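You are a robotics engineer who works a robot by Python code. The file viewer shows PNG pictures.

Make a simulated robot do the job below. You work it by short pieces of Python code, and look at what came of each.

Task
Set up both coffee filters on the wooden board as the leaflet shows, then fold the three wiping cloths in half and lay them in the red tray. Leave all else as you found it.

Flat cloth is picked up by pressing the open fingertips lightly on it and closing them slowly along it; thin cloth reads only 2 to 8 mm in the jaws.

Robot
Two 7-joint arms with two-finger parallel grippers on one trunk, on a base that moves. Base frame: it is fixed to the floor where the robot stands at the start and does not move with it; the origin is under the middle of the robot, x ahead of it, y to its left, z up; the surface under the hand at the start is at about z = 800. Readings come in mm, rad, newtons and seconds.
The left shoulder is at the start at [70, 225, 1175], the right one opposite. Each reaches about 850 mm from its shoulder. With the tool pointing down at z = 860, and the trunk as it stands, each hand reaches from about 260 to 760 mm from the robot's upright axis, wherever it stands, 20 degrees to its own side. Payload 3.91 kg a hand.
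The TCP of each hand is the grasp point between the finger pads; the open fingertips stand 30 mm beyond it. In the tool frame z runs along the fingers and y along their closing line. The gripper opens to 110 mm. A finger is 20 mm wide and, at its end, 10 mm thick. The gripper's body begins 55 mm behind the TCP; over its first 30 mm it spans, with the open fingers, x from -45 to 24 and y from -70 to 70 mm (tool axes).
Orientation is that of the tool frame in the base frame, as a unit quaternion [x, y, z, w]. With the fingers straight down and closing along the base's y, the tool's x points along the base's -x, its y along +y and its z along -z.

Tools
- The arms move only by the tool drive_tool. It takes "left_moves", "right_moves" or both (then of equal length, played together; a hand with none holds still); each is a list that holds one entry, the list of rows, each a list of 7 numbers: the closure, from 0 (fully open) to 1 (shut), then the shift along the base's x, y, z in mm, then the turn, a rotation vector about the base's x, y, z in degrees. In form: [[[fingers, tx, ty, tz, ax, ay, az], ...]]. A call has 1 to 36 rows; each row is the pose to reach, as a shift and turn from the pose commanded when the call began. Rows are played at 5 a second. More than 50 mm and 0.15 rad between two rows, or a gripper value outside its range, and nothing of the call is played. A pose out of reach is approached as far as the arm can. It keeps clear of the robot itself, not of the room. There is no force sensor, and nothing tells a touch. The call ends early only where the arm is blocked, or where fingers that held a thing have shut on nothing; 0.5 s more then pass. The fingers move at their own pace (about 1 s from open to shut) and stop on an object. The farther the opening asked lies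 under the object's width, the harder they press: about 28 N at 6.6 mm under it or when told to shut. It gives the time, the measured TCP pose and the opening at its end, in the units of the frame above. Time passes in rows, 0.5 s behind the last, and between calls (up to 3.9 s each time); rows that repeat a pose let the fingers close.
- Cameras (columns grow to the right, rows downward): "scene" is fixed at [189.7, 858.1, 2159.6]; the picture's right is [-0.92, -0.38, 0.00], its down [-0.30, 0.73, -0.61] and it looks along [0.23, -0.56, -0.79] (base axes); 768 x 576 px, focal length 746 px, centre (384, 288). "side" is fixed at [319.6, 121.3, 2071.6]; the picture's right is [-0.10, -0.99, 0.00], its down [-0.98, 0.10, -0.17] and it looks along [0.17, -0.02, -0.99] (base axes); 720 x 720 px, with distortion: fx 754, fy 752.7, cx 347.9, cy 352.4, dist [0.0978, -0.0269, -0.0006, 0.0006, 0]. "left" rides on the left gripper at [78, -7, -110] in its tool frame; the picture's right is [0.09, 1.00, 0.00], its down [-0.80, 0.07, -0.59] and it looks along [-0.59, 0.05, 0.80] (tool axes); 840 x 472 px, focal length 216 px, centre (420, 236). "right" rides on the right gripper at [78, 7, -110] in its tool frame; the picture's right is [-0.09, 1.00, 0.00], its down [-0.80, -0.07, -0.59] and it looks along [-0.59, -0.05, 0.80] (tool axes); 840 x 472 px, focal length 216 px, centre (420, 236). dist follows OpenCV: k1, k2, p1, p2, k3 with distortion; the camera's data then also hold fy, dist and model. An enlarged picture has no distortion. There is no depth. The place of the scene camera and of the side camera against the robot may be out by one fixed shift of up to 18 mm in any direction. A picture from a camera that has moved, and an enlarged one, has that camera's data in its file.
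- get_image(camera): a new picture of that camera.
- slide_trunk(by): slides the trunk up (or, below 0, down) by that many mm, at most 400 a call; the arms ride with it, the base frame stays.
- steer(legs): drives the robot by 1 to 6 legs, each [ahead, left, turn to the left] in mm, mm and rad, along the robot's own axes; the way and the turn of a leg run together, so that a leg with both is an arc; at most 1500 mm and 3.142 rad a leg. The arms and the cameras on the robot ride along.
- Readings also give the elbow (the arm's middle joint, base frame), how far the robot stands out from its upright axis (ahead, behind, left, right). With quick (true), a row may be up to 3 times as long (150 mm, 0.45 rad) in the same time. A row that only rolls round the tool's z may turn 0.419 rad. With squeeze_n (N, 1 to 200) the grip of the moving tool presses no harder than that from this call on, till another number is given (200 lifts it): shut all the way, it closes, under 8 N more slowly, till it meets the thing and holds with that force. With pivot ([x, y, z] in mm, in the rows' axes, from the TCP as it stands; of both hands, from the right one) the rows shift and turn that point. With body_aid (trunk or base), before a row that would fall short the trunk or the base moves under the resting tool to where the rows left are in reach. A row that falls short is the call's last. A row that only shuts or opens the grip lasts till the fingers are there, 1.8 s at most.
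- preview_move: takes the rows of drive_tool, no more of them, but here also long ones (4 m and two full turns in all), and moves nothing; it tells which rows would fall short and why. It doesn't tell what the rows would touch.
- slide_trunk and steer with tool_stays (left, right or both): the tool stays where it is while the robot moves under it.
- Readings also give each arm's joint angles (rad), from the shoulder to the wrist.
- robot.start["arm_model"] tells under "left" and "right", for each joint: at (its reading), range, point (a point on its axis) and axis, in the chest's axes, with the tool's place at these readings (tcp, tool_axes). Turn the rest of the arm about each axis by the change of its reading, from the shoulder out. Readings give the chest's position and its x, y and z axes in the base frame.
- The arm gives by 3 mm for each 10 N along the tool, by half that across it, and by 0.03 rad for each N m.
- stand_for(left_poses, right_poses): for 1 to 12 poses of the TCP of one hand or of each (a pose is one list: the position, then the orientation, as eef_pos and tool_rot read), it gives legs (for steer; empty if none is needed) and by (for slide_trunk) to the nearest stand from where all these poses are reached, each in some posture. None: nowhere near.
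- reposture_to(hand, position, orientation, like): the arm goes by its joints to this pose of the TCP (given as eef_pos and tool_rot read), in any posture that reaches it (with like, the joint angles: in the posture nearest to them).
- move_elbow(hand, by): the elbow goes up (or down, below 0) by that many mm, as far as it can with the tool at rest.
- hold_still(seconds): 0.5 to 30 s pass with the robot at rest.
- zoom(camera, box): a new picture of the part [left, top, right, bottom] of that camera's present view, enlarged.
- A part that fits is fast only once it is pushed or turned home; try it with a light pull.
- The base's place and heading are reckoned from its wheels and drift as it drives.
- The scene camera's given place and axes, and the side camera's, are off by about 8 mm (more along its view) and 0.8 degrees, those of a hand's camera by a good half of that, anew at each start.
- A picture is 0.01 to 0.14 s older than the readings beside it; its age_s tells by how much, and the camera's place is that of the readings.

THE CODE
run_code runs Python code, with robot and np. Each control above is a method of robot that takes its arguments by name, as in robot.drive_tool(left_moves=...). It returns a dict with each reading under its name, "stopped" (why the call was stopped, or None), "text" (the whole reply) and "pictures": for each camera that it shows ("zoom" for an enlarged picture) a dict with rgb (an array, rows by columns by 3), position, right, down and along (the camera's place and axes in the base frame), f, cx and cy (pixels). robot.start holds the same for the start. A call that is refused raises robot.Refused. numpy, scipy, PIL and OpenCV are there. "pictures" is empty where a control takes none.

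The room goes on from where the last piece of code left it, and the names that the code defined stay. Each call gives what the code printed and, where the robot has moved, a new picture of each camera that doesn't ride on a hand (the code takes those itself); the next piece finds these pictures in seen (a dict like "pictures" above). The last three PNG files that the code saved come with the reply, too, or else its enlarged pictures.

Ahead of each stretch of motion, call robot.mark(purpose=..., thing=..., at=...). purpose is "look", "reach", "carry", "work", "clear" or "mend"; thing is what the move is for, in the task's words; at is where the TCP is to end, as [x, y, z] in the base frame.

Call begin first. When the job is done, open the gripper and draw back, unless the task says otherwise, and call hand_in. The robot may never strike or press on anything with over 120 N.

Request:
begin()

```text
The code runs in /workdir/runs/start0.
time: 0.0
left_eef_pos: [404.1, 317.0, 976.8]
left_tool_rot: [0.0, 1.0, -0.001, -0.001]
left_gripper_width: 110.0
left_joint angles: [-0.464, 2.171, 0.452, 2.115, -1.203, 0.398, 2.464]
left_elbow: [165.0, 468.0, 1325.0]
right_eef_pos: [440.7, -47.7, 1007.0]
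right_tool_rot: [0.0, 1.0, -0.001, 0.0]
right_gripper_width: 110.0
right_joint angles: [2.538, 0.134, -2.393, 1.916, -0.663, 0.707, -3.005]
right_elbow: [252.0, -252.0, 1413.0]
trunk travel left (down, up): [-670.0, 270.0]
robot x, y, heading: [2.4, 2.9, -0.0]
stands out: [490.0, 260.0, 550.0, 320.0]
chest position: [4.2, 1.6, 1174.6]
chest axes: [[1.0, 0.0, -0.0035], [0.0, 1.0, -0.0014], [0.0035, 0.0014, 1.0]]
at 0 s; pictures: scene, side
```

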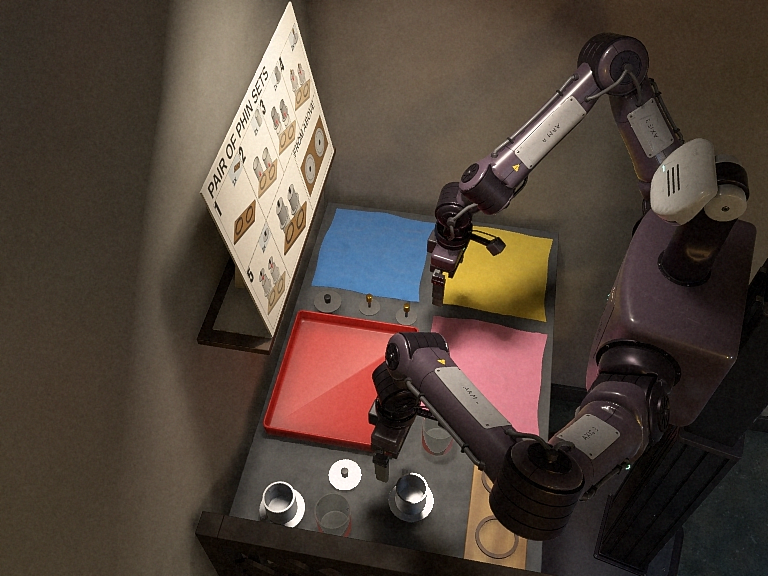

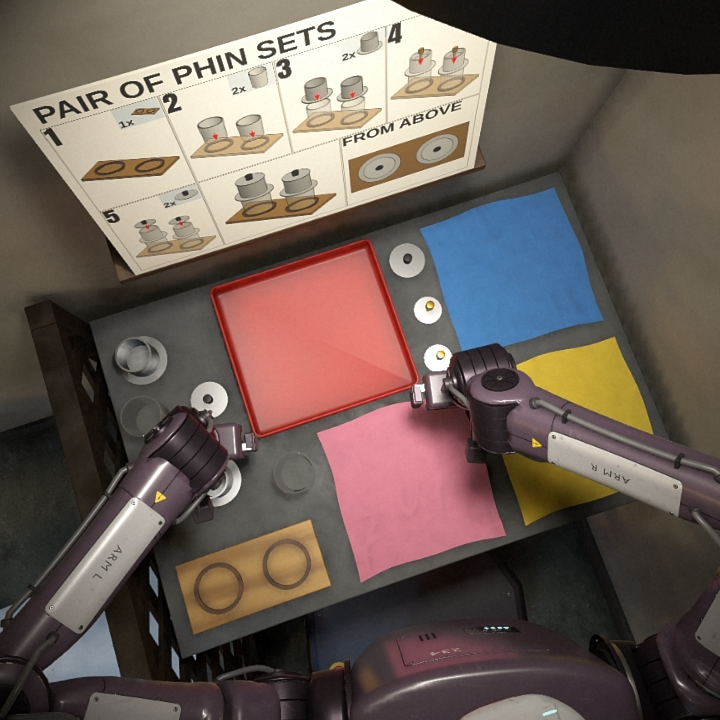

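```python
from PIL import Image
print(robot.start.keys())
for k,v in robot.start.items():
    if k not in('pictures','text'): print(k,v)
def sv(r,name,key='zoom'):
    Image.fromarray(r['pictures'][key]['rgb']).save(name)
r=robot.zoom(camera='side',box=[0,0,290,290]);sv(r,'a.png')
r=robot.zoom(camera='side',box=[220,0,510,290]);sv(r,'b.png')
print({k:v for k,v in r['pictures']['zoom'].items() if k!='rgb'}, r['pictures']['zoom']['rgb'].shape)
r=robot.zoom(camera='scene',box=[180,0,360,350]);sv(r,'c.png')
```

```text
dict_keys(['stopped', 'text', 'time', 'left_eef_pos', 'left_tool_rot', 'left_gripper_width', 'left_joint angles', 'left_elbow', 'right_eef_pos', 'right_tool_rot', 'right_gripper_width', 'right_joint angles', 'right_elbow', 'trunk travel left (down, up)', 'robot x, y, heading', 'stands out', 'chest position', 'chest axes', 'pictures', 'arm_model'])
stopped None
time 0.0
left_eef_pos [404.1, 317.0, 976.8]
left_tool_rot [0.0, 1.0, -0.001, -0.001]
left_gripper_width 110.0
left_joint angles [-0.464, 2.171, 0.452, 2.115, -1.203, 0.398, 2.464]
left_elbow [165.0, 468.0, 1325.0]
right_eef_pos [440.7, -47.7, 1007.0]
right_tool_rot [0.0, 1.0, -0.001, 0.0]
right_gripper_width 110.0
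right_joint angles [2.538, 0.134, -2.393, 1.916, -0.663, 0.707, -3.005]
right_elbow [252.0, -252.0, 1413.0]
trunk travel left (down, up) [-670.0, 270.0]
robot x, y, heading [2.4, 2.9, -0.0]
stands out [490.0, 260.0, 550.0, 320.0]
chest position [4.2, 1.6, 1174.6]
chest axes [[1.0, 0.0, -0.0035], [0.0, 1.0, -0.0014], [0.0035, 0.0014, 1.0]]
arm_model {'left': {'at': [-0.46478, 2.17049, 0.45134, 2.11569, -1.20218, 0.39811, 2.46388], 'range': [[-1.15192, 2.96706], [-0.40143, 2.56563], [-2.56563, 2.56563], [0.03491, 2.51327], [-1.46608, 1.46608], [-2.00713, 2.00713], [-3.00197, 3.00197]], 'point': [[65.8, 153.4, 0.6], [65.8, 223.4, 0.7], [88.4, 297.6, 46.3], [160.5, 465.9, 151.1], [373.2, 295.7, 65.0], [396.2, 314.0, -4.0], [396.5, 314.1, -59.0]], 'axis': [[0.0, -1.0, -0.0014], [0.8955, 0.0006, -0.4451], [-0.2512, -0.8249, -0.5065], [0.0599, 0.509, -0.8587], [-0.7156, -0.5778, -0.3924], [-0.6276, 0.7785, -0.0019], [-0.0053, -0.0018, 1.0]], 'slides': [False, False, False, False, False, False, False], 'tcp': [397.2, 314.4, -194.0], 'tool_axes': [[-1.0, -0.0007, -0.0053], [-0.0007, 1.0, 0.0018], [0.0053, 0.0018, -1.0]]}, 'right': {'at': [2.53806, 0.13404, -2.3932, 1.91672, -0.66323, 0.70721, -3.00546], 'range': [[-1.15192, 2.96706], [-0.40143, 2.56563], [-2.56563, 2.56563], [0.03491, 2.51327], [-1.46608, 1.46608], [-2.00713, 2.00713], [-3.00197, 3.00197]], 'point': [[65.8, -156.6, 0.2], [65.8, -226.6, 0.1], [116.2, -238.7, 73.7], [246.8, -253.5, 238.7], [383.7, -57.5, 82.2], [432.3, -50.8, 25.5], [432.7, -50.7, -29.5]], 'axis': [[0.0, -1.0, -0.0014], [0.8253, 0.0008, -0.5646], [0.5596, -0.1347, 0.8178], [-0.5064, 0.7255, 0.466], [0.7489, 0.1021, 0.6548], [-0.1358, 0.9907, 0.0009], [0.0066, 0.0018, -1.0]], 'slides': [False, False, False, False, False, False, False], 'tcp': [433.6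, -50.5, -164.5], 'tool_axes': [[-1.0, -0.0001, -0.0066], [-0.0001, 1.0, 0.0018], [0.0066, 0.0018, -1.0]]}}
{'position': array([ 319.6,  121.3, 2071.6]), 'right': array([-0.1028, -0.9947,  0.    ]), 'down': array([-0.9799,  0.1013, -0.1719]), 'along': array([ 0.171 , -0.0177, -0.9851]), 'f': 1880.0, 'cx': 317.8, 'cy': 868.7, 'age_s': 0.065} (720, 720, 3)
at 0 s; pictures: a.png, b.png, c.png
```

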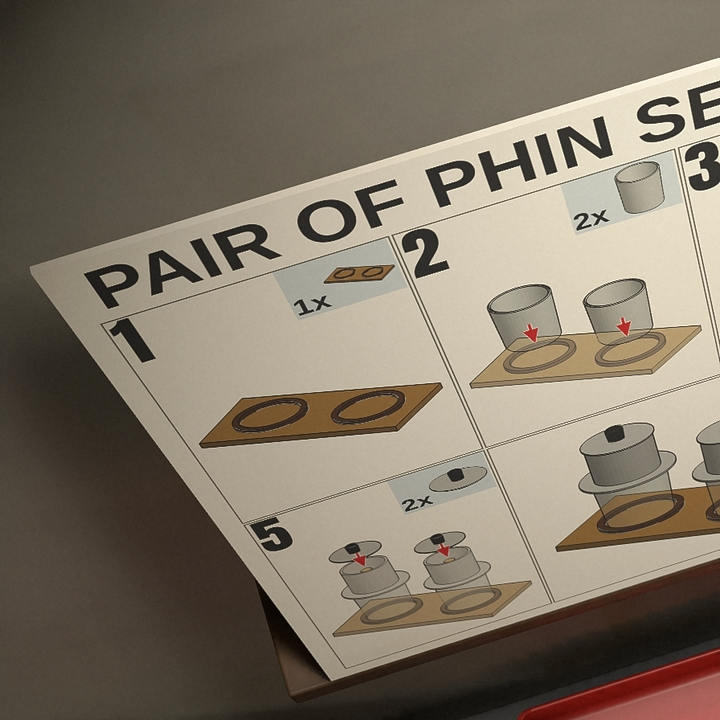

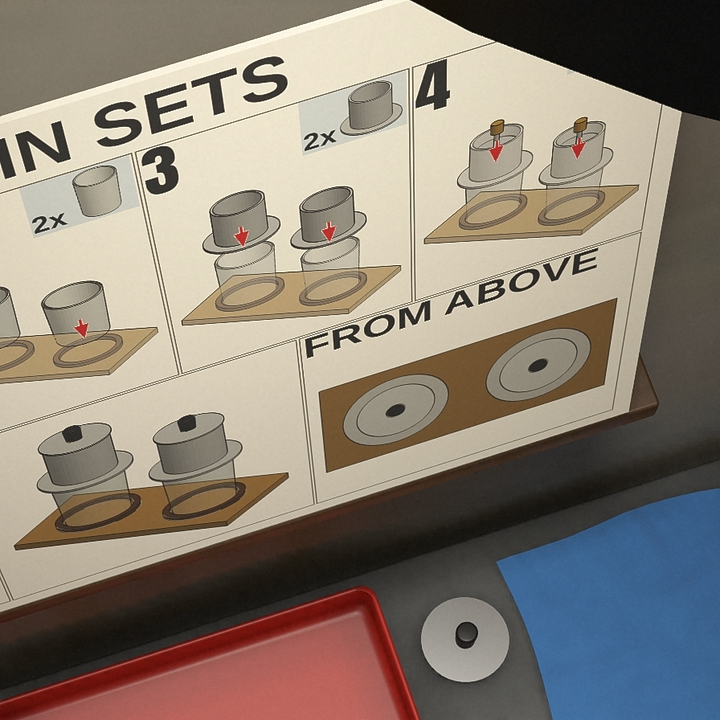

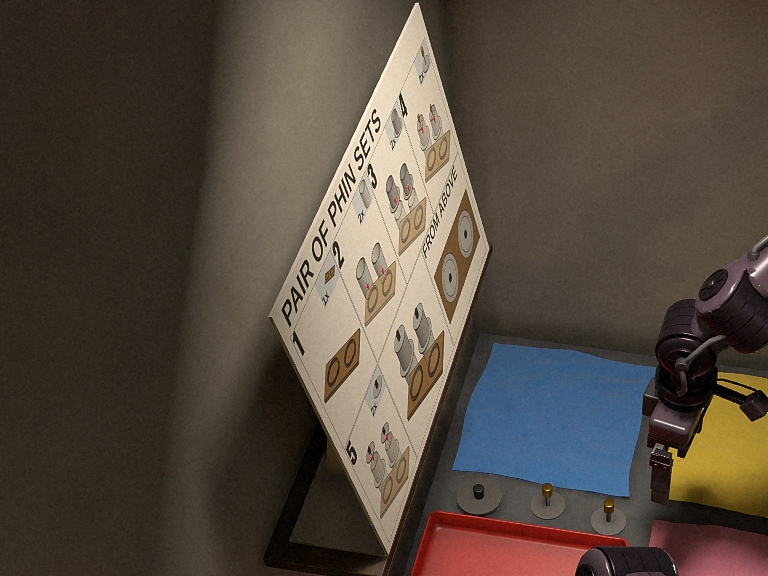

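```python
r=robot.zoom(camera='side',box=[90,310,330,550]);sv(r,'a.png')
r=robot.zoom(camera='scene',box=[240,410,540,576]);sv(r,'b.png')
r=robot.zoom(camera='scene',box=[300,250,440,350]);sv(r,'c.png')
```

```text
at 0 s; pictures: a.png, b.png, c.png
```

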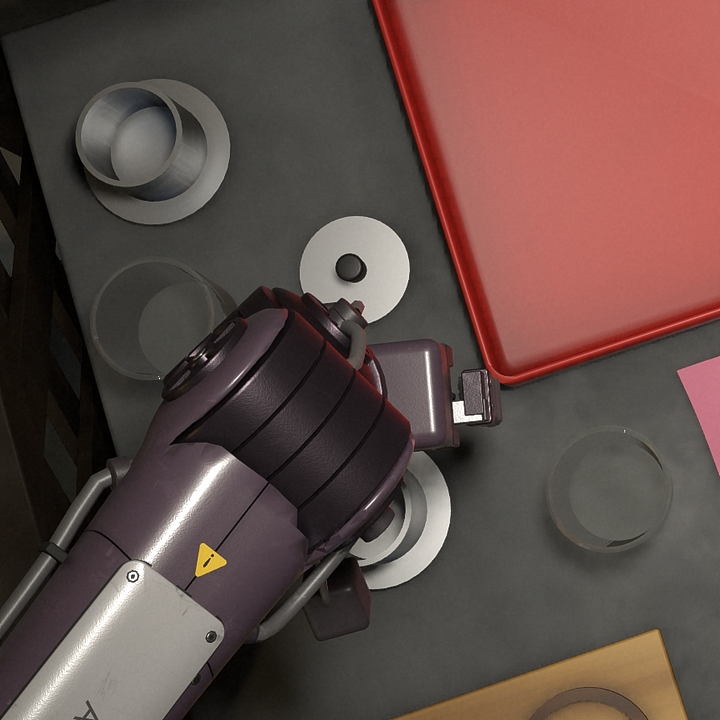

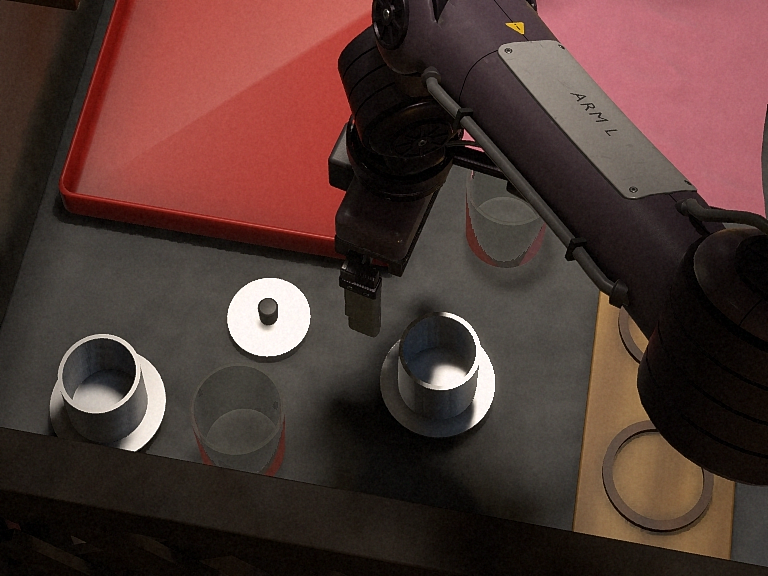

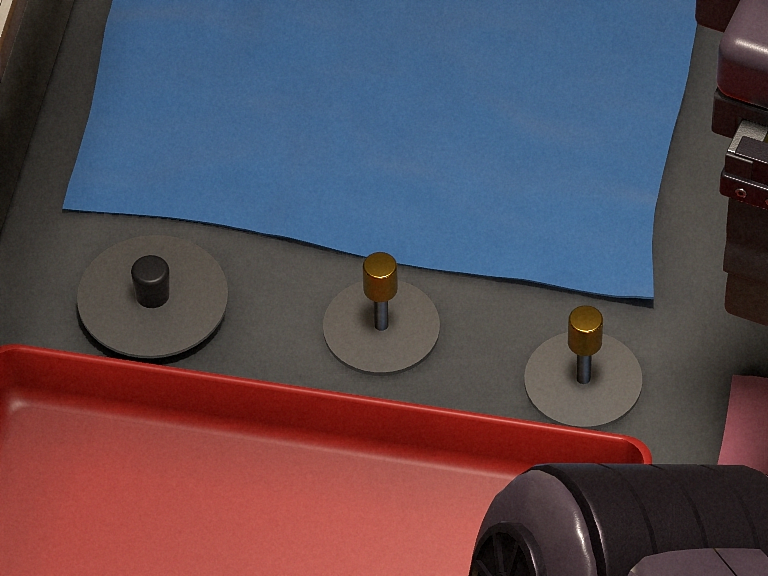

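```python
L0=robot.get_image(camera='left');sv(L0,'a.png','left')
R0=robot.get_image(camera='right');sv(R0,'b.png','right')
for p in (L0['pictures']['left'],R0['pictures']['right'],robot.start['pictures']['side'],robot.start['pictures']['scene']):
    print({k:v for k,v in p.items() if k!='rgb'})
r=robot.zoom(camera='scene',box=[275,15,335,115]);sv(r,'c.png')
```

```text
{'position': array([ 326. ,  309.1, 1087.4]), 'right': array([-0.0898,  0.996 , -0.002 ]), 'down': array([0.8023, 0.0735, 0.5923]), 'along': array([ 0.5901,  0.0515, -0.8057]), 'f': 216.0, 'cx': 420.0, 'cy': 236.0, 'age_s': 0.031}
{'position': array([ 362.4,  -40.2, 1117. ]), 'right': array([ 0.0867,  0.9962, -0.0021]), 'down': array([ 0.8019, -0.0685,  0.5935]), 'along': array([ 0.5912, -0.0532, -0.8048]), 'f': 216.0, 'cx': 420.0, 'cy': 236.0, 'age_s': 0.037}
{'position': array([ 319.6,  121.3, 2071.6]), 'right': array([-0.1028, -0.9947,  0.    ]), 'down': array([-0.9799,  0.1013, -0.1719]), 'along': array([ 0.171 , -0.0177, -0.9851]), 'f': 754.0, 'cx': 347.9, 'cy': 352.4, 'fy': 752.7, 'dist': array([ 0.0978, -0.0269, -0.0006,  0.0006,  0.    ]), 'model': 'radial', 'age_s': 0.065}
{'position': array([ 189.7,  858.1, 2159.6]), 'right': array([-0.924 , -0.3823,  0.    ]), 'down': array([-0.3032,  0.7329, -0.6091]), 'along': array([ 0.2328, -0.5628, -0.7931]), 'f': 745.5, 'cx': 384.0, 'cy': 288.0, 'age_s': 0.037}
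at 0 s; pictures: a.png, b.png, c.png
```

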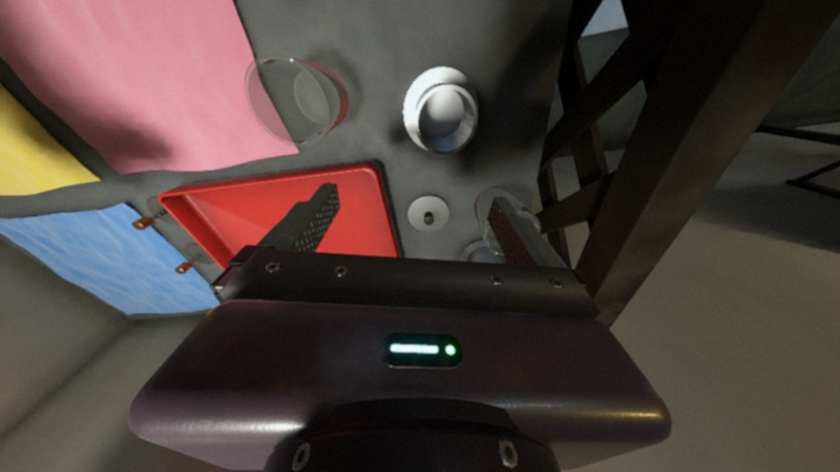

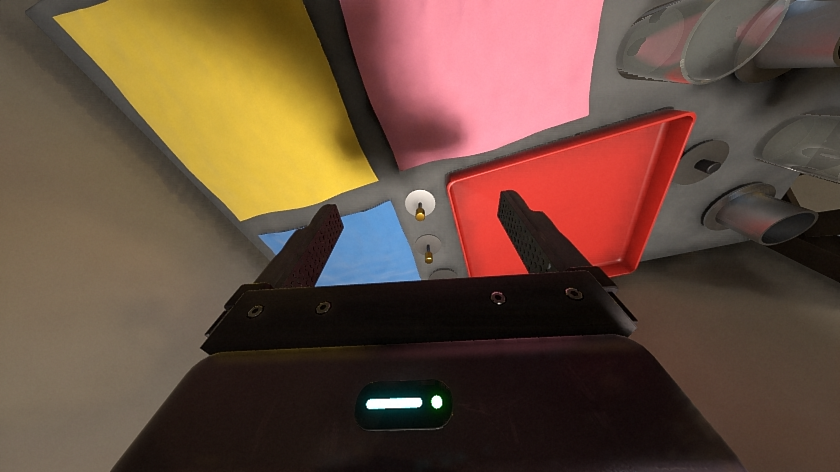

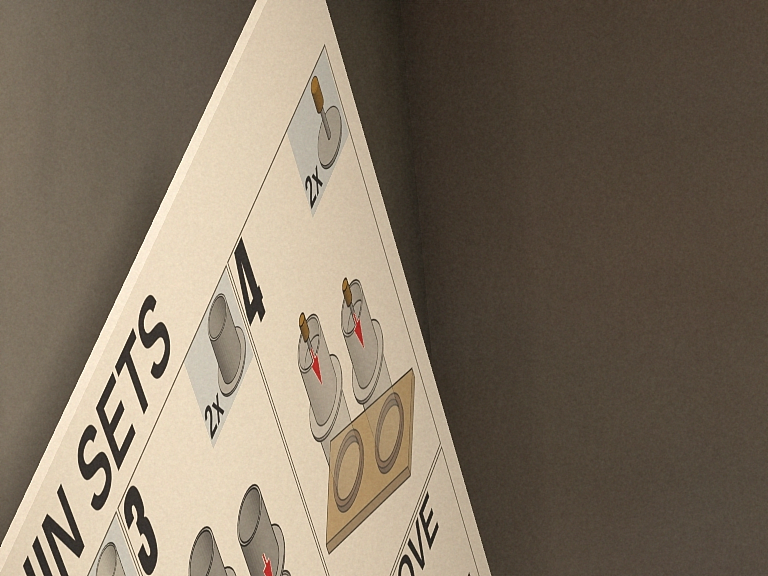

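```python
import cv2, json
from scipy.spatial.transform import Rotation as Rot
from scipy.optimize import least_squares
P={}
def Z(cam,box,name):
    r=robot.zoom(camera=cam,box=box); p=dict(r['pictures']['zoom']); p['cam']=cam; p['rd']={k:v for k,v in r.items() if k not in('pictures','text')}
    P[name]=p; Image.fromarray(p['rgb']).save(name+'.png'); return p
def G(cam,name,save=True):
    r=robot.get_image(camera=cam); p=dict(r['pictures'][cam]); p['cam']=cam; p['rd']={k:v for k,v in r.items() if k not in('pictures','text')}
    P[name]=p
    if save: Image.fromarray(p['rgb']).save(name+'.png')
    return p
def ray0(p,u,v):
    x=(u-p['cx'])/p['f']; y=(v-p['cy'])/p.get('fy',p['f'])
    if 'dist' in p:
        K=np.eye(3); xy=cv2.undistortPoints(np.array([[[x,y]]],float),K,np.array(p['dist'],float))[0,0]; x,y=xy
    d=np.array(p['right'])*x+np.array(p['down'])*y+np.array(p['along'])
    return np.array(p['position'],float),d/np.linalg.norm(d)
def onz0(p,u,v,z):
    o,d=ray0(p,u,v); return o+d*(z-o[2])/d[2]
p=Z('side',[190,220,450,480],'s1');print(p['f'],p['cx'],p['cy'],p['rd'].keys())
p=Z('left',[230,30,560,290],'l1');print(p['f'],p['cx'],p['cy'],p['rgb'].shape,p['position'],p['along'])
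p=Z('right',[330,100,540,300],'r1');print(p['f'],p['cx'],p['cy'],p['rgb'].shape,p['position'],p['along'])
```

```text
2090.5 436.7 366.4 dict_keys(['stopped', '2.77 times; it has an f, cx and cy of its own'])
392.1 465.4 374.0 (472, 840, 3) [ 326.   309.1 1087.4] [ 0.5901  0.0515 -0.8057]
509.8 384.6 321.0 (472, 840, 3) [ 362.4  -40.2 1117. ] [ 0.5912 -0.0532 -0.8048]
at 0 s; pictures: s1.png, l1.png, r1.png
```

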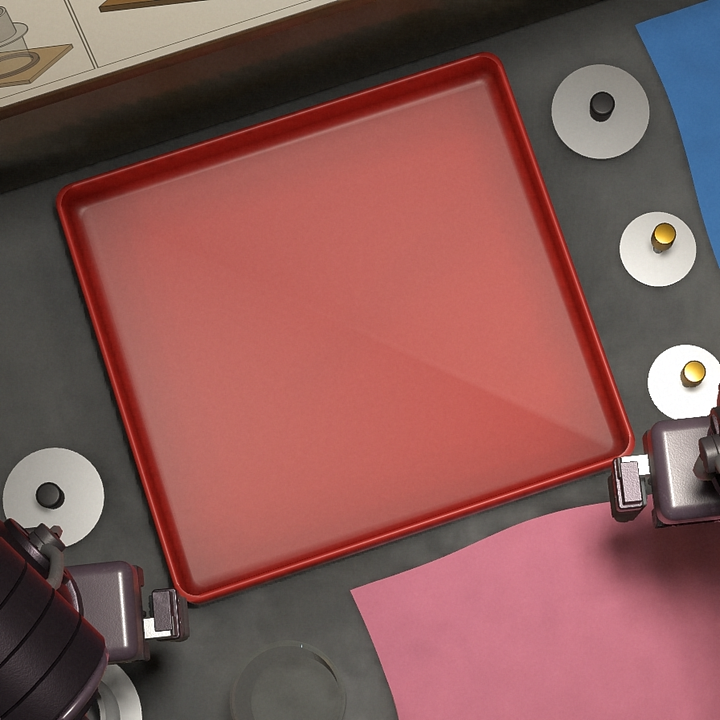

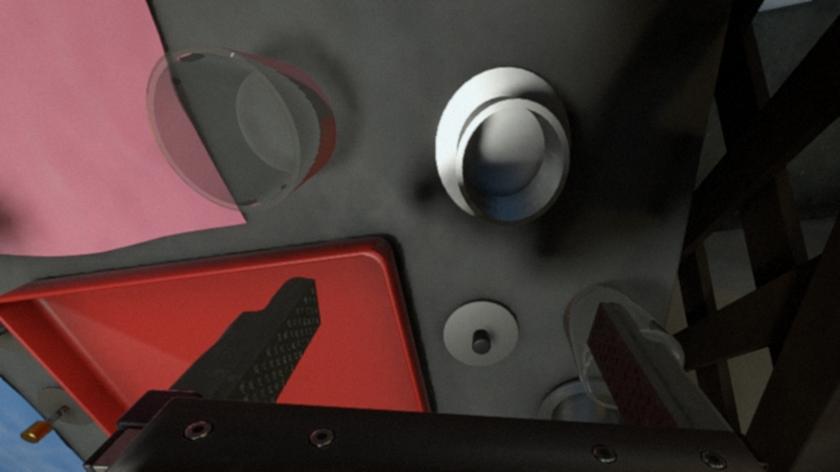

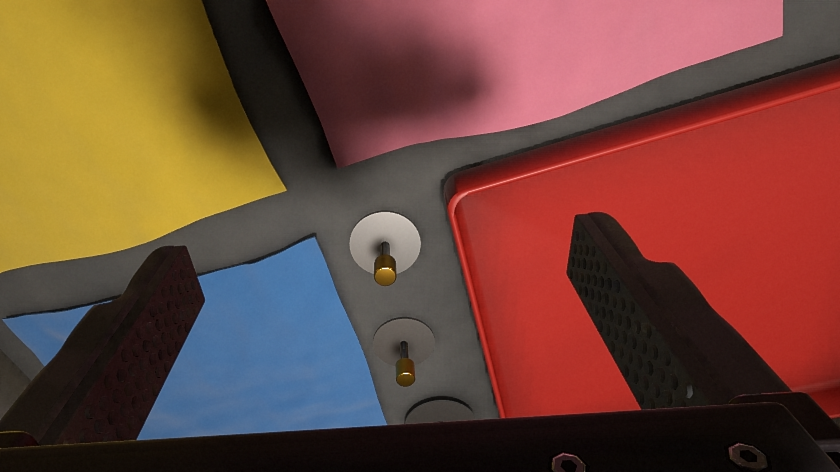

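```python
Z('side',[160,490,340,670],'s2')
Z('side',[95,320,245,470],'s3')
Z('side',[195,410,345,560],'s4')
```

```text
at 0 s; pictures: s2.png, s3.png, s4.png
```

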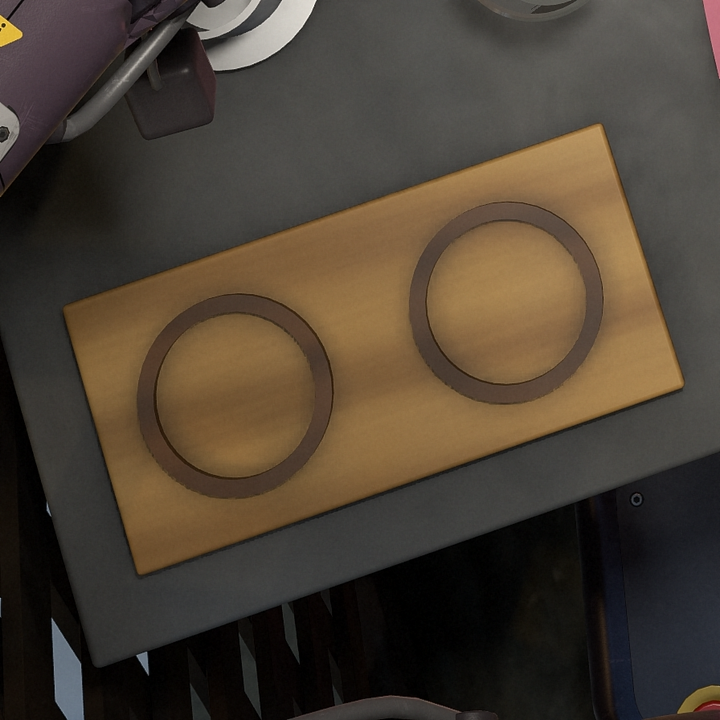

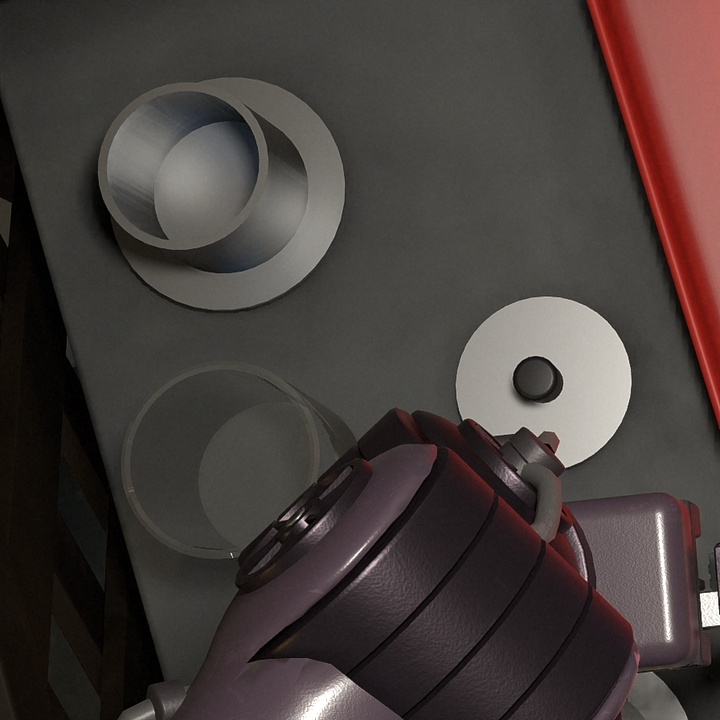

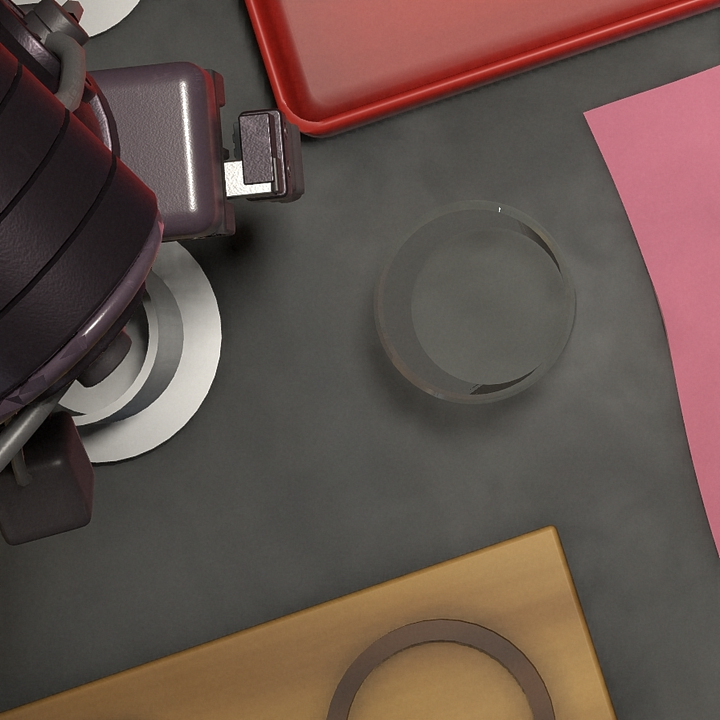

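```python
Z('scene',[245,445,375,545],'c1')
Z('scene',[375,400,555,576],'c2')
Z('scene',[300,190,570,400],'c3')
```

```text
at 0 s; pictures: c1.png, c2.png, c3.png
```

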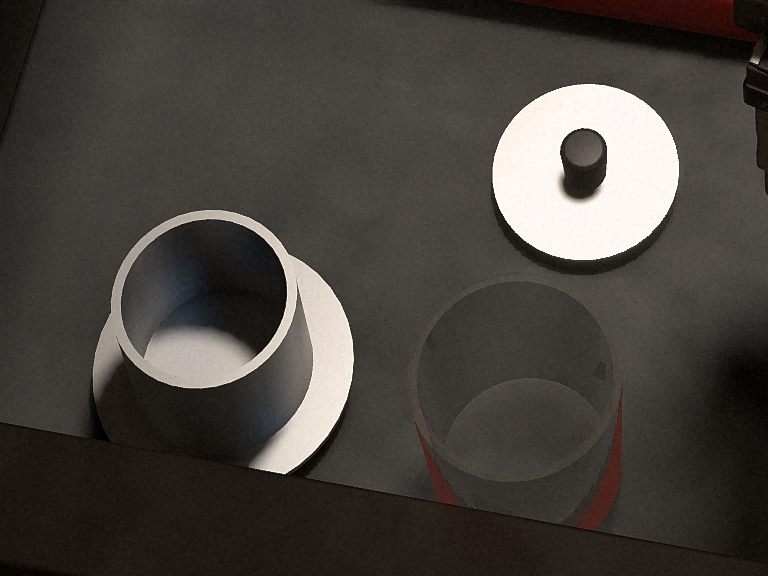

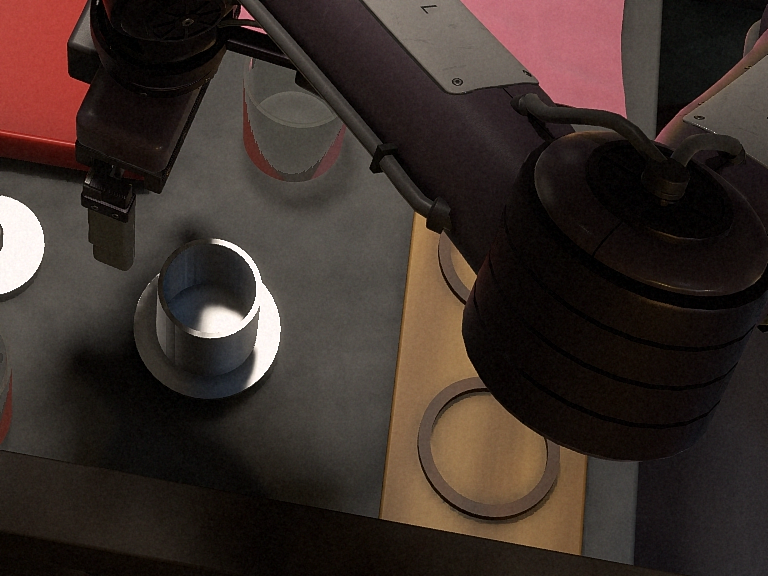

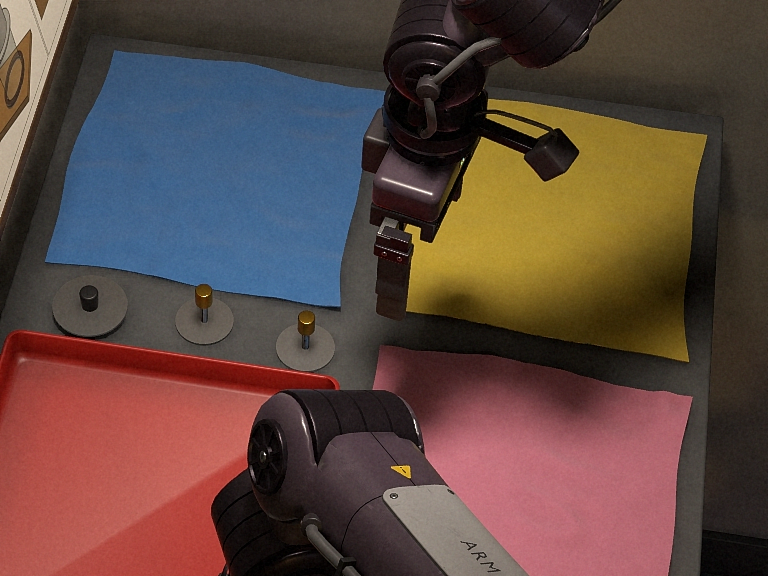

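```python
Z('left',[230,40,370,160],'l2')
Z('left',[380,55,520,245],'l3')
Z('right',[600,0,840,260],'r2')
```

```text
at 0 s; pictures: l2.png, l3.png, r2.png
```

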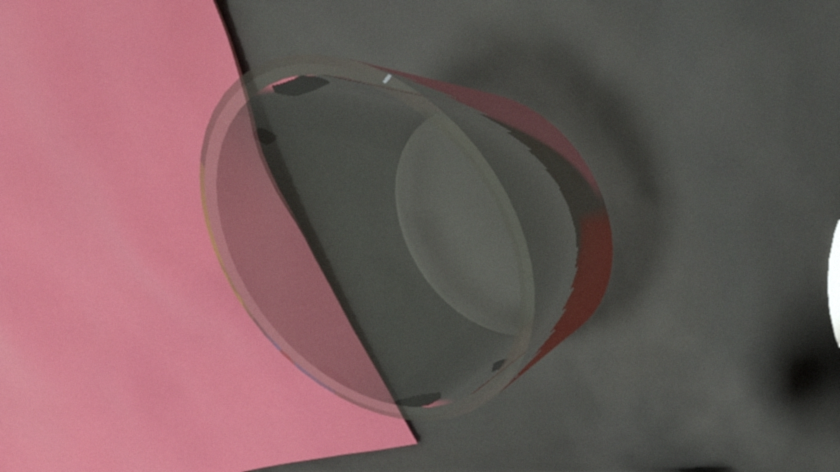

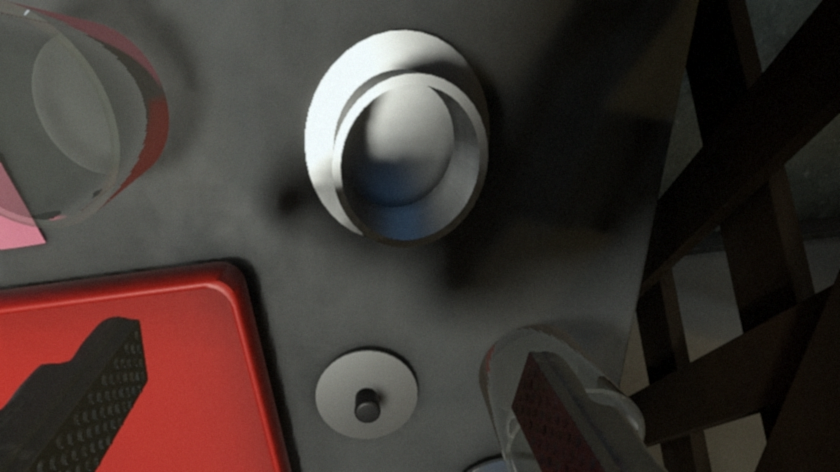

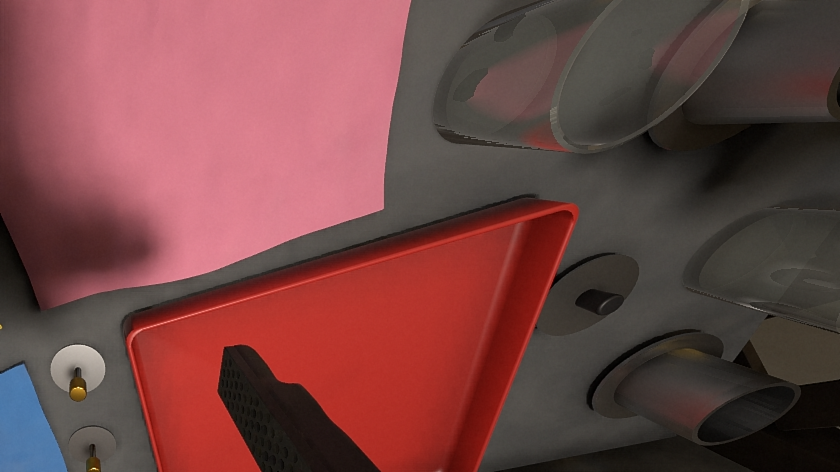

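```python
CAMS=['side','scene','left','right']
CAL={c:np.zeros(6) for c in CAMS}   # shift(mm), rot(deg) in camera axes
def cammat(p,cal=None):
    cal=CAL if cal is None else cal
    R=np.array([p['right'],p['down'],p['along']],float).T
    U,_,Vt=np.linalg.svd(R); R=U@Vt
    c=cal[p['cam']]
    return np.array(p['position'],float)+R@c[:3], R@Rot.from_rotvec(np.radians(c[3:])).as_matrix()
def proj(p,X,cal=None):
    o,R=cammat(p,cal); Y=(np.atleast_2d(X)-o)@R
    x=Y[:,0]/Y[:,2]; y=Y[:,1]/Y[:,2]
    if 'dist' in p:
        k1,k2,p1,p2,k3=p['dist']; r2=x*x+y*y; s=1+k1*r2+k2*r2*r2+k3*r2**3
        x,y=x*s+2*p1*x*y+p2*(r2+2*x*x), y*s+p1*(r2+2*y*y)+2*p2*x*y
    return np.c_[p['cx']+p['f']*x,p['cy']+p.get('fy',p['f'])*y]
def rays(p,uv,cal=None):
    uv=np.atleast_2d(np.array(uv,float)); o,R=cammat(p,cal)
    xy=np.c_[(uv[:,0]-p['cx'])/p['f'],(uv[:,1]-p['cy'])/p.get('fy',p['f'])]
    if 'dist' in p: xy=cv2.undistortPoints(xy[:,None,:],np.eye(3),np.array(p['dist'],float))[:,0]
    return o,np.c_[xy,np.ones(len(xy))]@R.T
def onz(p,uv,z,cal=None):
    if isinstance(p,str): p=P[p]
    o,d=rays(p,uv,cal); return o+d*((z-o[2])/d[:,2])[:,None]
def tri(obs):
    A=np.zeros((3,3));b=np.zeros(3)
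    for n,uv in obs:
        o,d=rays(P[n],uv); d=d[0]/np.linalg.norm(d[0]); M=np.eye(3)-np.outer(d,d);A+=M;b+=M@o
    return np.linalg.solve(A,b)
PTS={
'pinkFL':[('s1',(351,591)),('s4',(583,114)),('l1',(246,223)),('l2',(418,442)),('r1',(783,36)),('r2',(384,209))],
'pinkFR':[('c3',(381,346)),('r1',(338,167))],
'blueNL':[('c3',(340,306)),('r1',(316,234))],
'blueFL':[('s1',(636,24)),('c3',(46,262))],
'pr1top':[('s1',(694,372)),('c3',(306,316.5)),('r1',(385,276))],
'pr2top':[('s1',(664,234)),('c3',(204,290)),('r1',(406,379))],
'lidAtop':[('s3',(535,378)),('c1',(583,149)),('l3',(367,411)),('r2',(612,304))],
'lidBtop':[('s1',(602,104)),('c3',(89,292))],
'boardFR':[('s2',(602,124)),('c2',(421,177))][:1],
}
for k,o in PTS.items():
    if len(o)>1:
        X=tri(o); print(k,X.round(1),[(n,(proj(P[n],X)[0]-uv).round(1).tolist()) for n,uv in o])
Z('right',[300,180,360,240],'r3');Z('right',[480,170,560,240],'r4');Z('left',[290,170,360,240],'l4')
```

```text
pinkFL [413.7 165.1 810.8] [('s1', [-2.8, -10.1]), ('s4', [-3.1, -17.4]), ('l1', [-1.9, -1.8]), ('l2', [-5.4, -2.2]), ('r1', [3.6, -11.7]), ('r2', [2.7, -8.8])]
pinkFR [462.5 -77.2 804.1] [('c3', [-7.5, -6.6]), ('r1', [1.9, -13.6])]
blueNL [503.3 -95.5 814.9] [('c3', [-4.7, -6.6]), ('r1', [3.3, -9.8])]
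blueFL [746.7 -50.5 798.9] [('s1', [0.2, 1.1]), ('c3', [-0.8, -0.3])]
pr1top [514.8 -51.1 851.9] [('s1', [-1.7, -3.9]), ('c3', [-2.5, -7.9]), ('r1', [4.5, -12.7])]
pr2top [598.4 -43.2 854.5] [('s1', [-1.5, -2.4]), ('c3', [-1.2, -8.1]), ('r1', [4.8, -9.2])]
lidAtop [486.2 339.4 828.5] [('s3', [-5.8, -12.2]), ('c1', [-2.4, -20.7]), ('l3', [7.2, -1.2]), ('r2', [0.9, -10.3])]
lidBtop [690.1 -20.  822.7] [('s1', [-0.0, -0.0]), ('c3', [0.0, 0.0])]
at 0 s; pictures: r3.png, r4.png, l4.png
```

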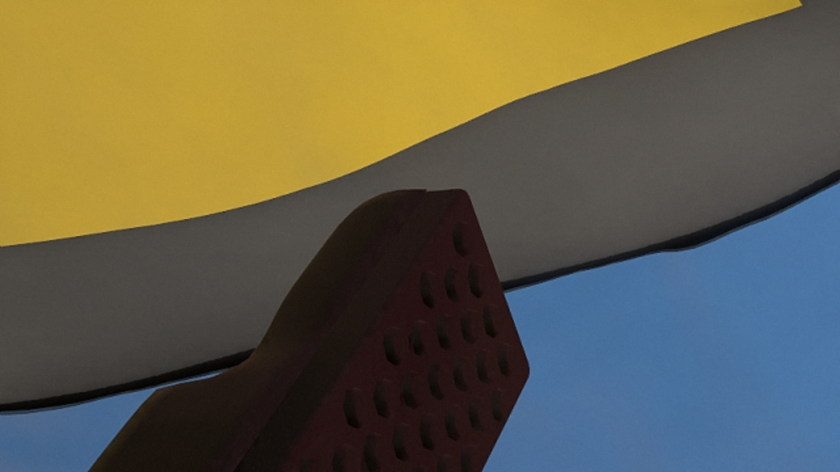

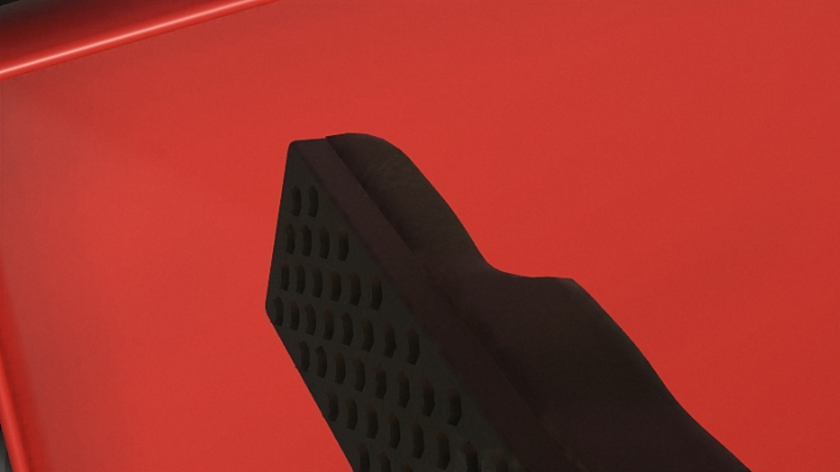

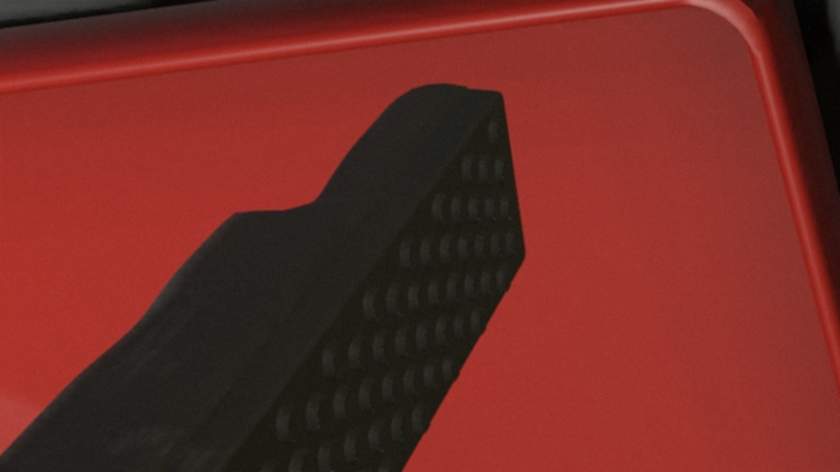

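```python
Z('left',[470,175,540,245],'l5')
def pose(hand,rd):
    return np.array(rd[hand+'_eef_pos'],float),Rot.from_quat(rd[hand+'_tool_rot'])
RD={k:v for k,v in robot.start.items() if k not in('pictures','text','arm_model')}
for n in P: P[n]['rd']=dict(RD)
for n,h in (('r3','right'),('r4','right'),('l4','left'),('l5','left')):
    t,R=pose(h,RD)
    print(n,[ (proj(P[n],t+R.apply([x,y,30]))[0].round(0).tolist()) for y in(-55,55) for x in (10,-10)])
Z('side',[400,170,660,430],'s5');Z('side',[300,330,680,600],'s6')
```

```text
r3 [[518.0, 180.0], [578.0, 360.0], [1731.0, 84.0], [1706.0, 277.0]]
r4 [[-777.0, 222.0], [-725.0, 376.0], [263.0, 139.0], [241.0, 305.0]]
l4 [[551.0, 135.0], [572.0, 301.0], [1588.0, 221.0], [1536.0, 375.0]]
l5 [[-663.0, 102.0], [-642.0, 268.0], [374.0, 187.0], [322.0, 341.0]]
at 0 s; pictures: l5.png, s5.png, s6.png
```

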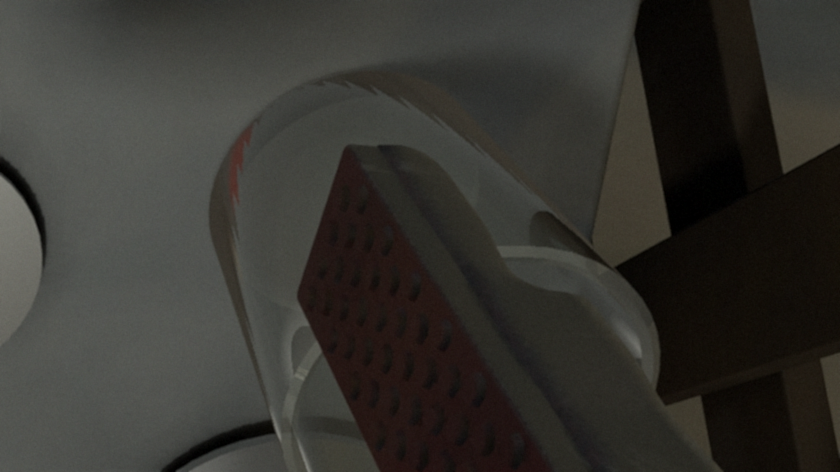

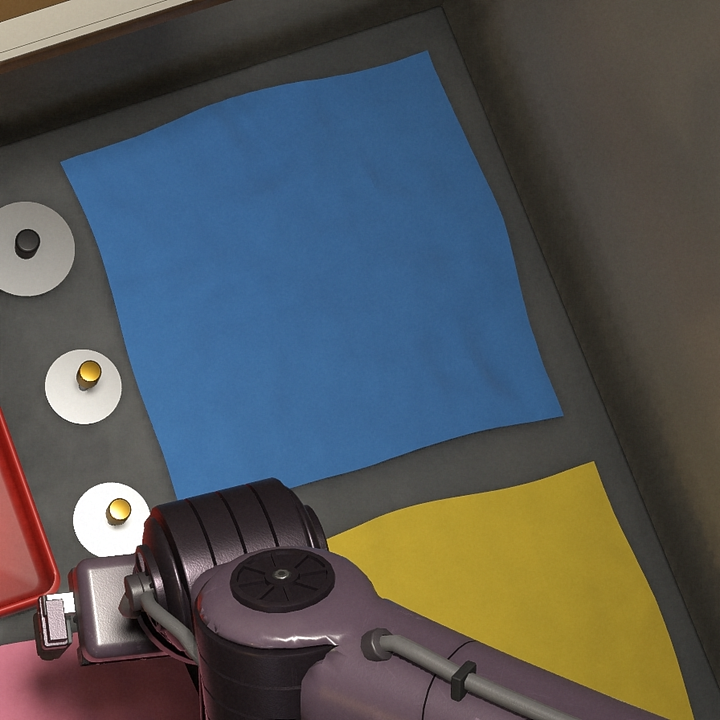

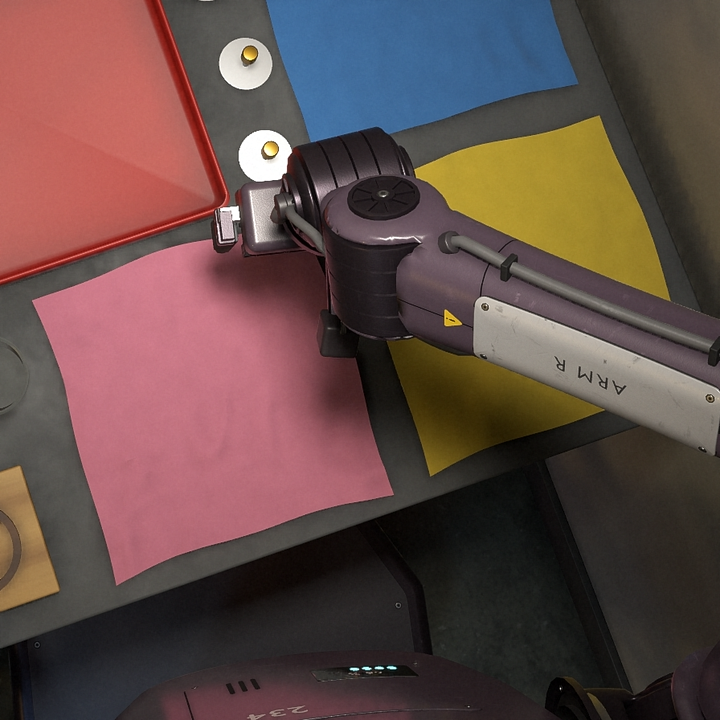

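```python
for n in P: P[n]['rd']=dict(RD)
PTS={k:v for k,v in PTS.items() if len(v)>1}
PTS['blueFR']=[('s5',(428,51)),('c3',(114,51))]
PTS['yelNL']=[('s6',(430,477)),('c3',(689,361))]
PTS['pinkNR']=[('s6',(394,495)),('c3',(692,396))]
r0=dict(R0['pictures']['right']);r0['cam']='right';r0['rd']=dict(RD);P['r0']=r0
l0=dict(L0['pictures']['left']);l0['cam']='left';l0['rd']=dict(RD);P['l0']=l0
PTS['yelFR']=[('s5',(594,461)),('r0',(241,221))]
PTS['blueNR']=[('s5',(564,416)),('r0',(259,235))]
PTS['yelNR']=[('c3',(707,135)),('r0',(51,12))]
PTS['yelFL']=[('r3',(802,6)),('l0',(101,180))]
TIPS=[('r3',(10,-1),(466,188)),('r3',(-10,-1),(530,373)),('r4',(10,1),(289,141)),('r4',(-10,1),(265,309)),
('l4',(10,-1),(502,92)),('l4',(-10,-1),(526,257)),('l5',(10,1),(347,145)),('l5',(-10,1),(297,297))]
CIR={}   # name -> dict(x=[cx,cy,z,r], obs=[(pic,uv array)])
XP={k:tri(o) for k,o in PTS.items()}
ZFLAT={'pinkFL','blueFL','pinkNR','yelNL','pinkFR','yelFL','yelFR','yelNR','blueFR'}
EXTRA=[]; GS=np.zeros(3); FT=np.zeros(3); ZC=np.array([803.])
def bundle(verbose=True):
    global GS,FT,ZC
    pk=list(PTS);ck=list(CIR)
    x0=np.concatenate([CAL[c] for c in CAMS]+[GS,FT,ZC]+[XP[k] for k in pk]+[CIR[k]['x'] for k in ck])
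    def unpack(x):
        cal={c:x[6*i:6*i+6] for i,c in enumerate(CAMS)}; i=24
        gs=x[24:27];ft=x[27:30];zc=x[30:31];i=31
        xp={k:x[i+3*j:i+3*j+3] for j,k in enumerate(pk)};i+=3*len(pk)
        ci={k:x[i+4*j:i+4*j+4] for j,k in enumerate(ck)}
        return cal,gs,ft,zc,xp,ci
    def res(x,rep=False):
        cal,gs,ft,zc,xp,ci=unpack(x);r=[]
        for c,n in (('side','s1'),('scene','c1')):
            R=np.array([P[n]['right'],P[n]['down'],P[n]['along']]).T
            r+=list((cal[c][:3]-R.T@gs)/np.array([5,5,8]))+list(cal[c][3:]/0.6)
        r+=list(gs/8)+list(ft/0.6)+[(zc[0]-803)/8]
        for c in('left','right'): r+=list(cal[c][:3]/np.array([3,3,5]))+list(cal[c][3:]/0.4)
        for k in pk:
            for n,uv in PTS[k]:
                e=proj(P[n],xp[k],cal)[0]-uv; r+=list(e/1.2)
                if rep and abs(e).max()>2: print('  pt',k,n,e.round(1))
            if k in ZFLAT: r.append((xp[k][2]-zc[0])/2.)
        for n,(tx,sy),uv in TIPS:
            p=P[n];h=p['cam'];t,R=pose(h,p['rd']);w=p['rd'][h+'_gripper_width']
            e=proj(p,t+R.apply([np.sign(tx)*(10+ft[0]),sy*(w/2+ft[1]),30+ft[2]]),cal)[0]-uv; r+=list(e/2.5)
            if rep and abs(e).max()>3: print('  tip',n,e.round(1))
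        for k in ck:
            c=ci[k]
            for n,uv in CIR[k]['obs']:
                X=onz(P[n],uv,c[2],cal); e=np.hypot(X[:,0]-c[0],X[:,1]-c[1])-c[3]
                r+=list(e/(0.25*np.sqrt(max(1,len(e)/6))))
                if rep: print('  c',k,n,len(e),'rms %.2f mean %.2f'%(np.sqrt((e**2).mean()),e.mean()))
        for f in EXTRA: r+=list(f(cal,xp,ci,zc[0]))
        return np.array(r)
    s=least_squares(res,x0,loss='soft_l1',f_scale=1.5,x_scale='jac')
    cal,GS,FT,ZC,xp,ci=unpack(s.x)
    for c in CAMS: CAL[c]=cal[c].copy()
    XP.update(xp)
    for k in ck: CIR[k]['x']=ci[k].copy()
    if verbose:
        res(s.x,True)
        print('cost',s.cost,{c:CAL[c].round(2).tolist() for c in CAMS},GS.round(1),FT.round(2),ZC.round(1))
        for k in pk: print(k,XP[k].round(1))
        for k in ck: print(k,CIR[k]['x'].round(1))
    return s
s=bundle()
```

```text
cost 12.13692139332476 {'side': [0.73, -7.2, -6.14, 0.32, -0.14, 0.19], 'scene': [-3.6, -2.3, 2.45, 0.16, -0.34, -0.03], 'left': [3.25, 3.36, 1.72, -0.42, 0.2, 0.13], 'right': [0.8, -1.67, 9.09, 0.03, 0.07, 0.03]} [ 4.5 -0.9  2. ] [-0.37  0.39 -0.05] [803.4]
pinkFL [422.7 166.6 801.9]
pinkFR [471.6 -77.5 803.2]
blueNL [514.  -97.9 807.8]
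blueFL [761.7 -50.6 803.1]
pr1top [527.7 -53.5 843. ]
pr2top [613.8 -46.1 843.1]
lidAtop [497.5 341.4 823.3]
lidBtop [704.6 -20.  826.8]
blueFR [ 810.7 -294.2  803.1]
yelNL [ 235.8 -158.   803.3]
pinkNR [ 224.4 -125.3  803.7]
yelFR [ 533.5 -355.2  803.3]
blueNR [ 564.  -341.8  802.1]
yelNR [ 283.6 -400.   804.8]
yelFL [ 484.1 -111.6  803.9]
at 0 s; pictures: none, as the robot has not moved
```

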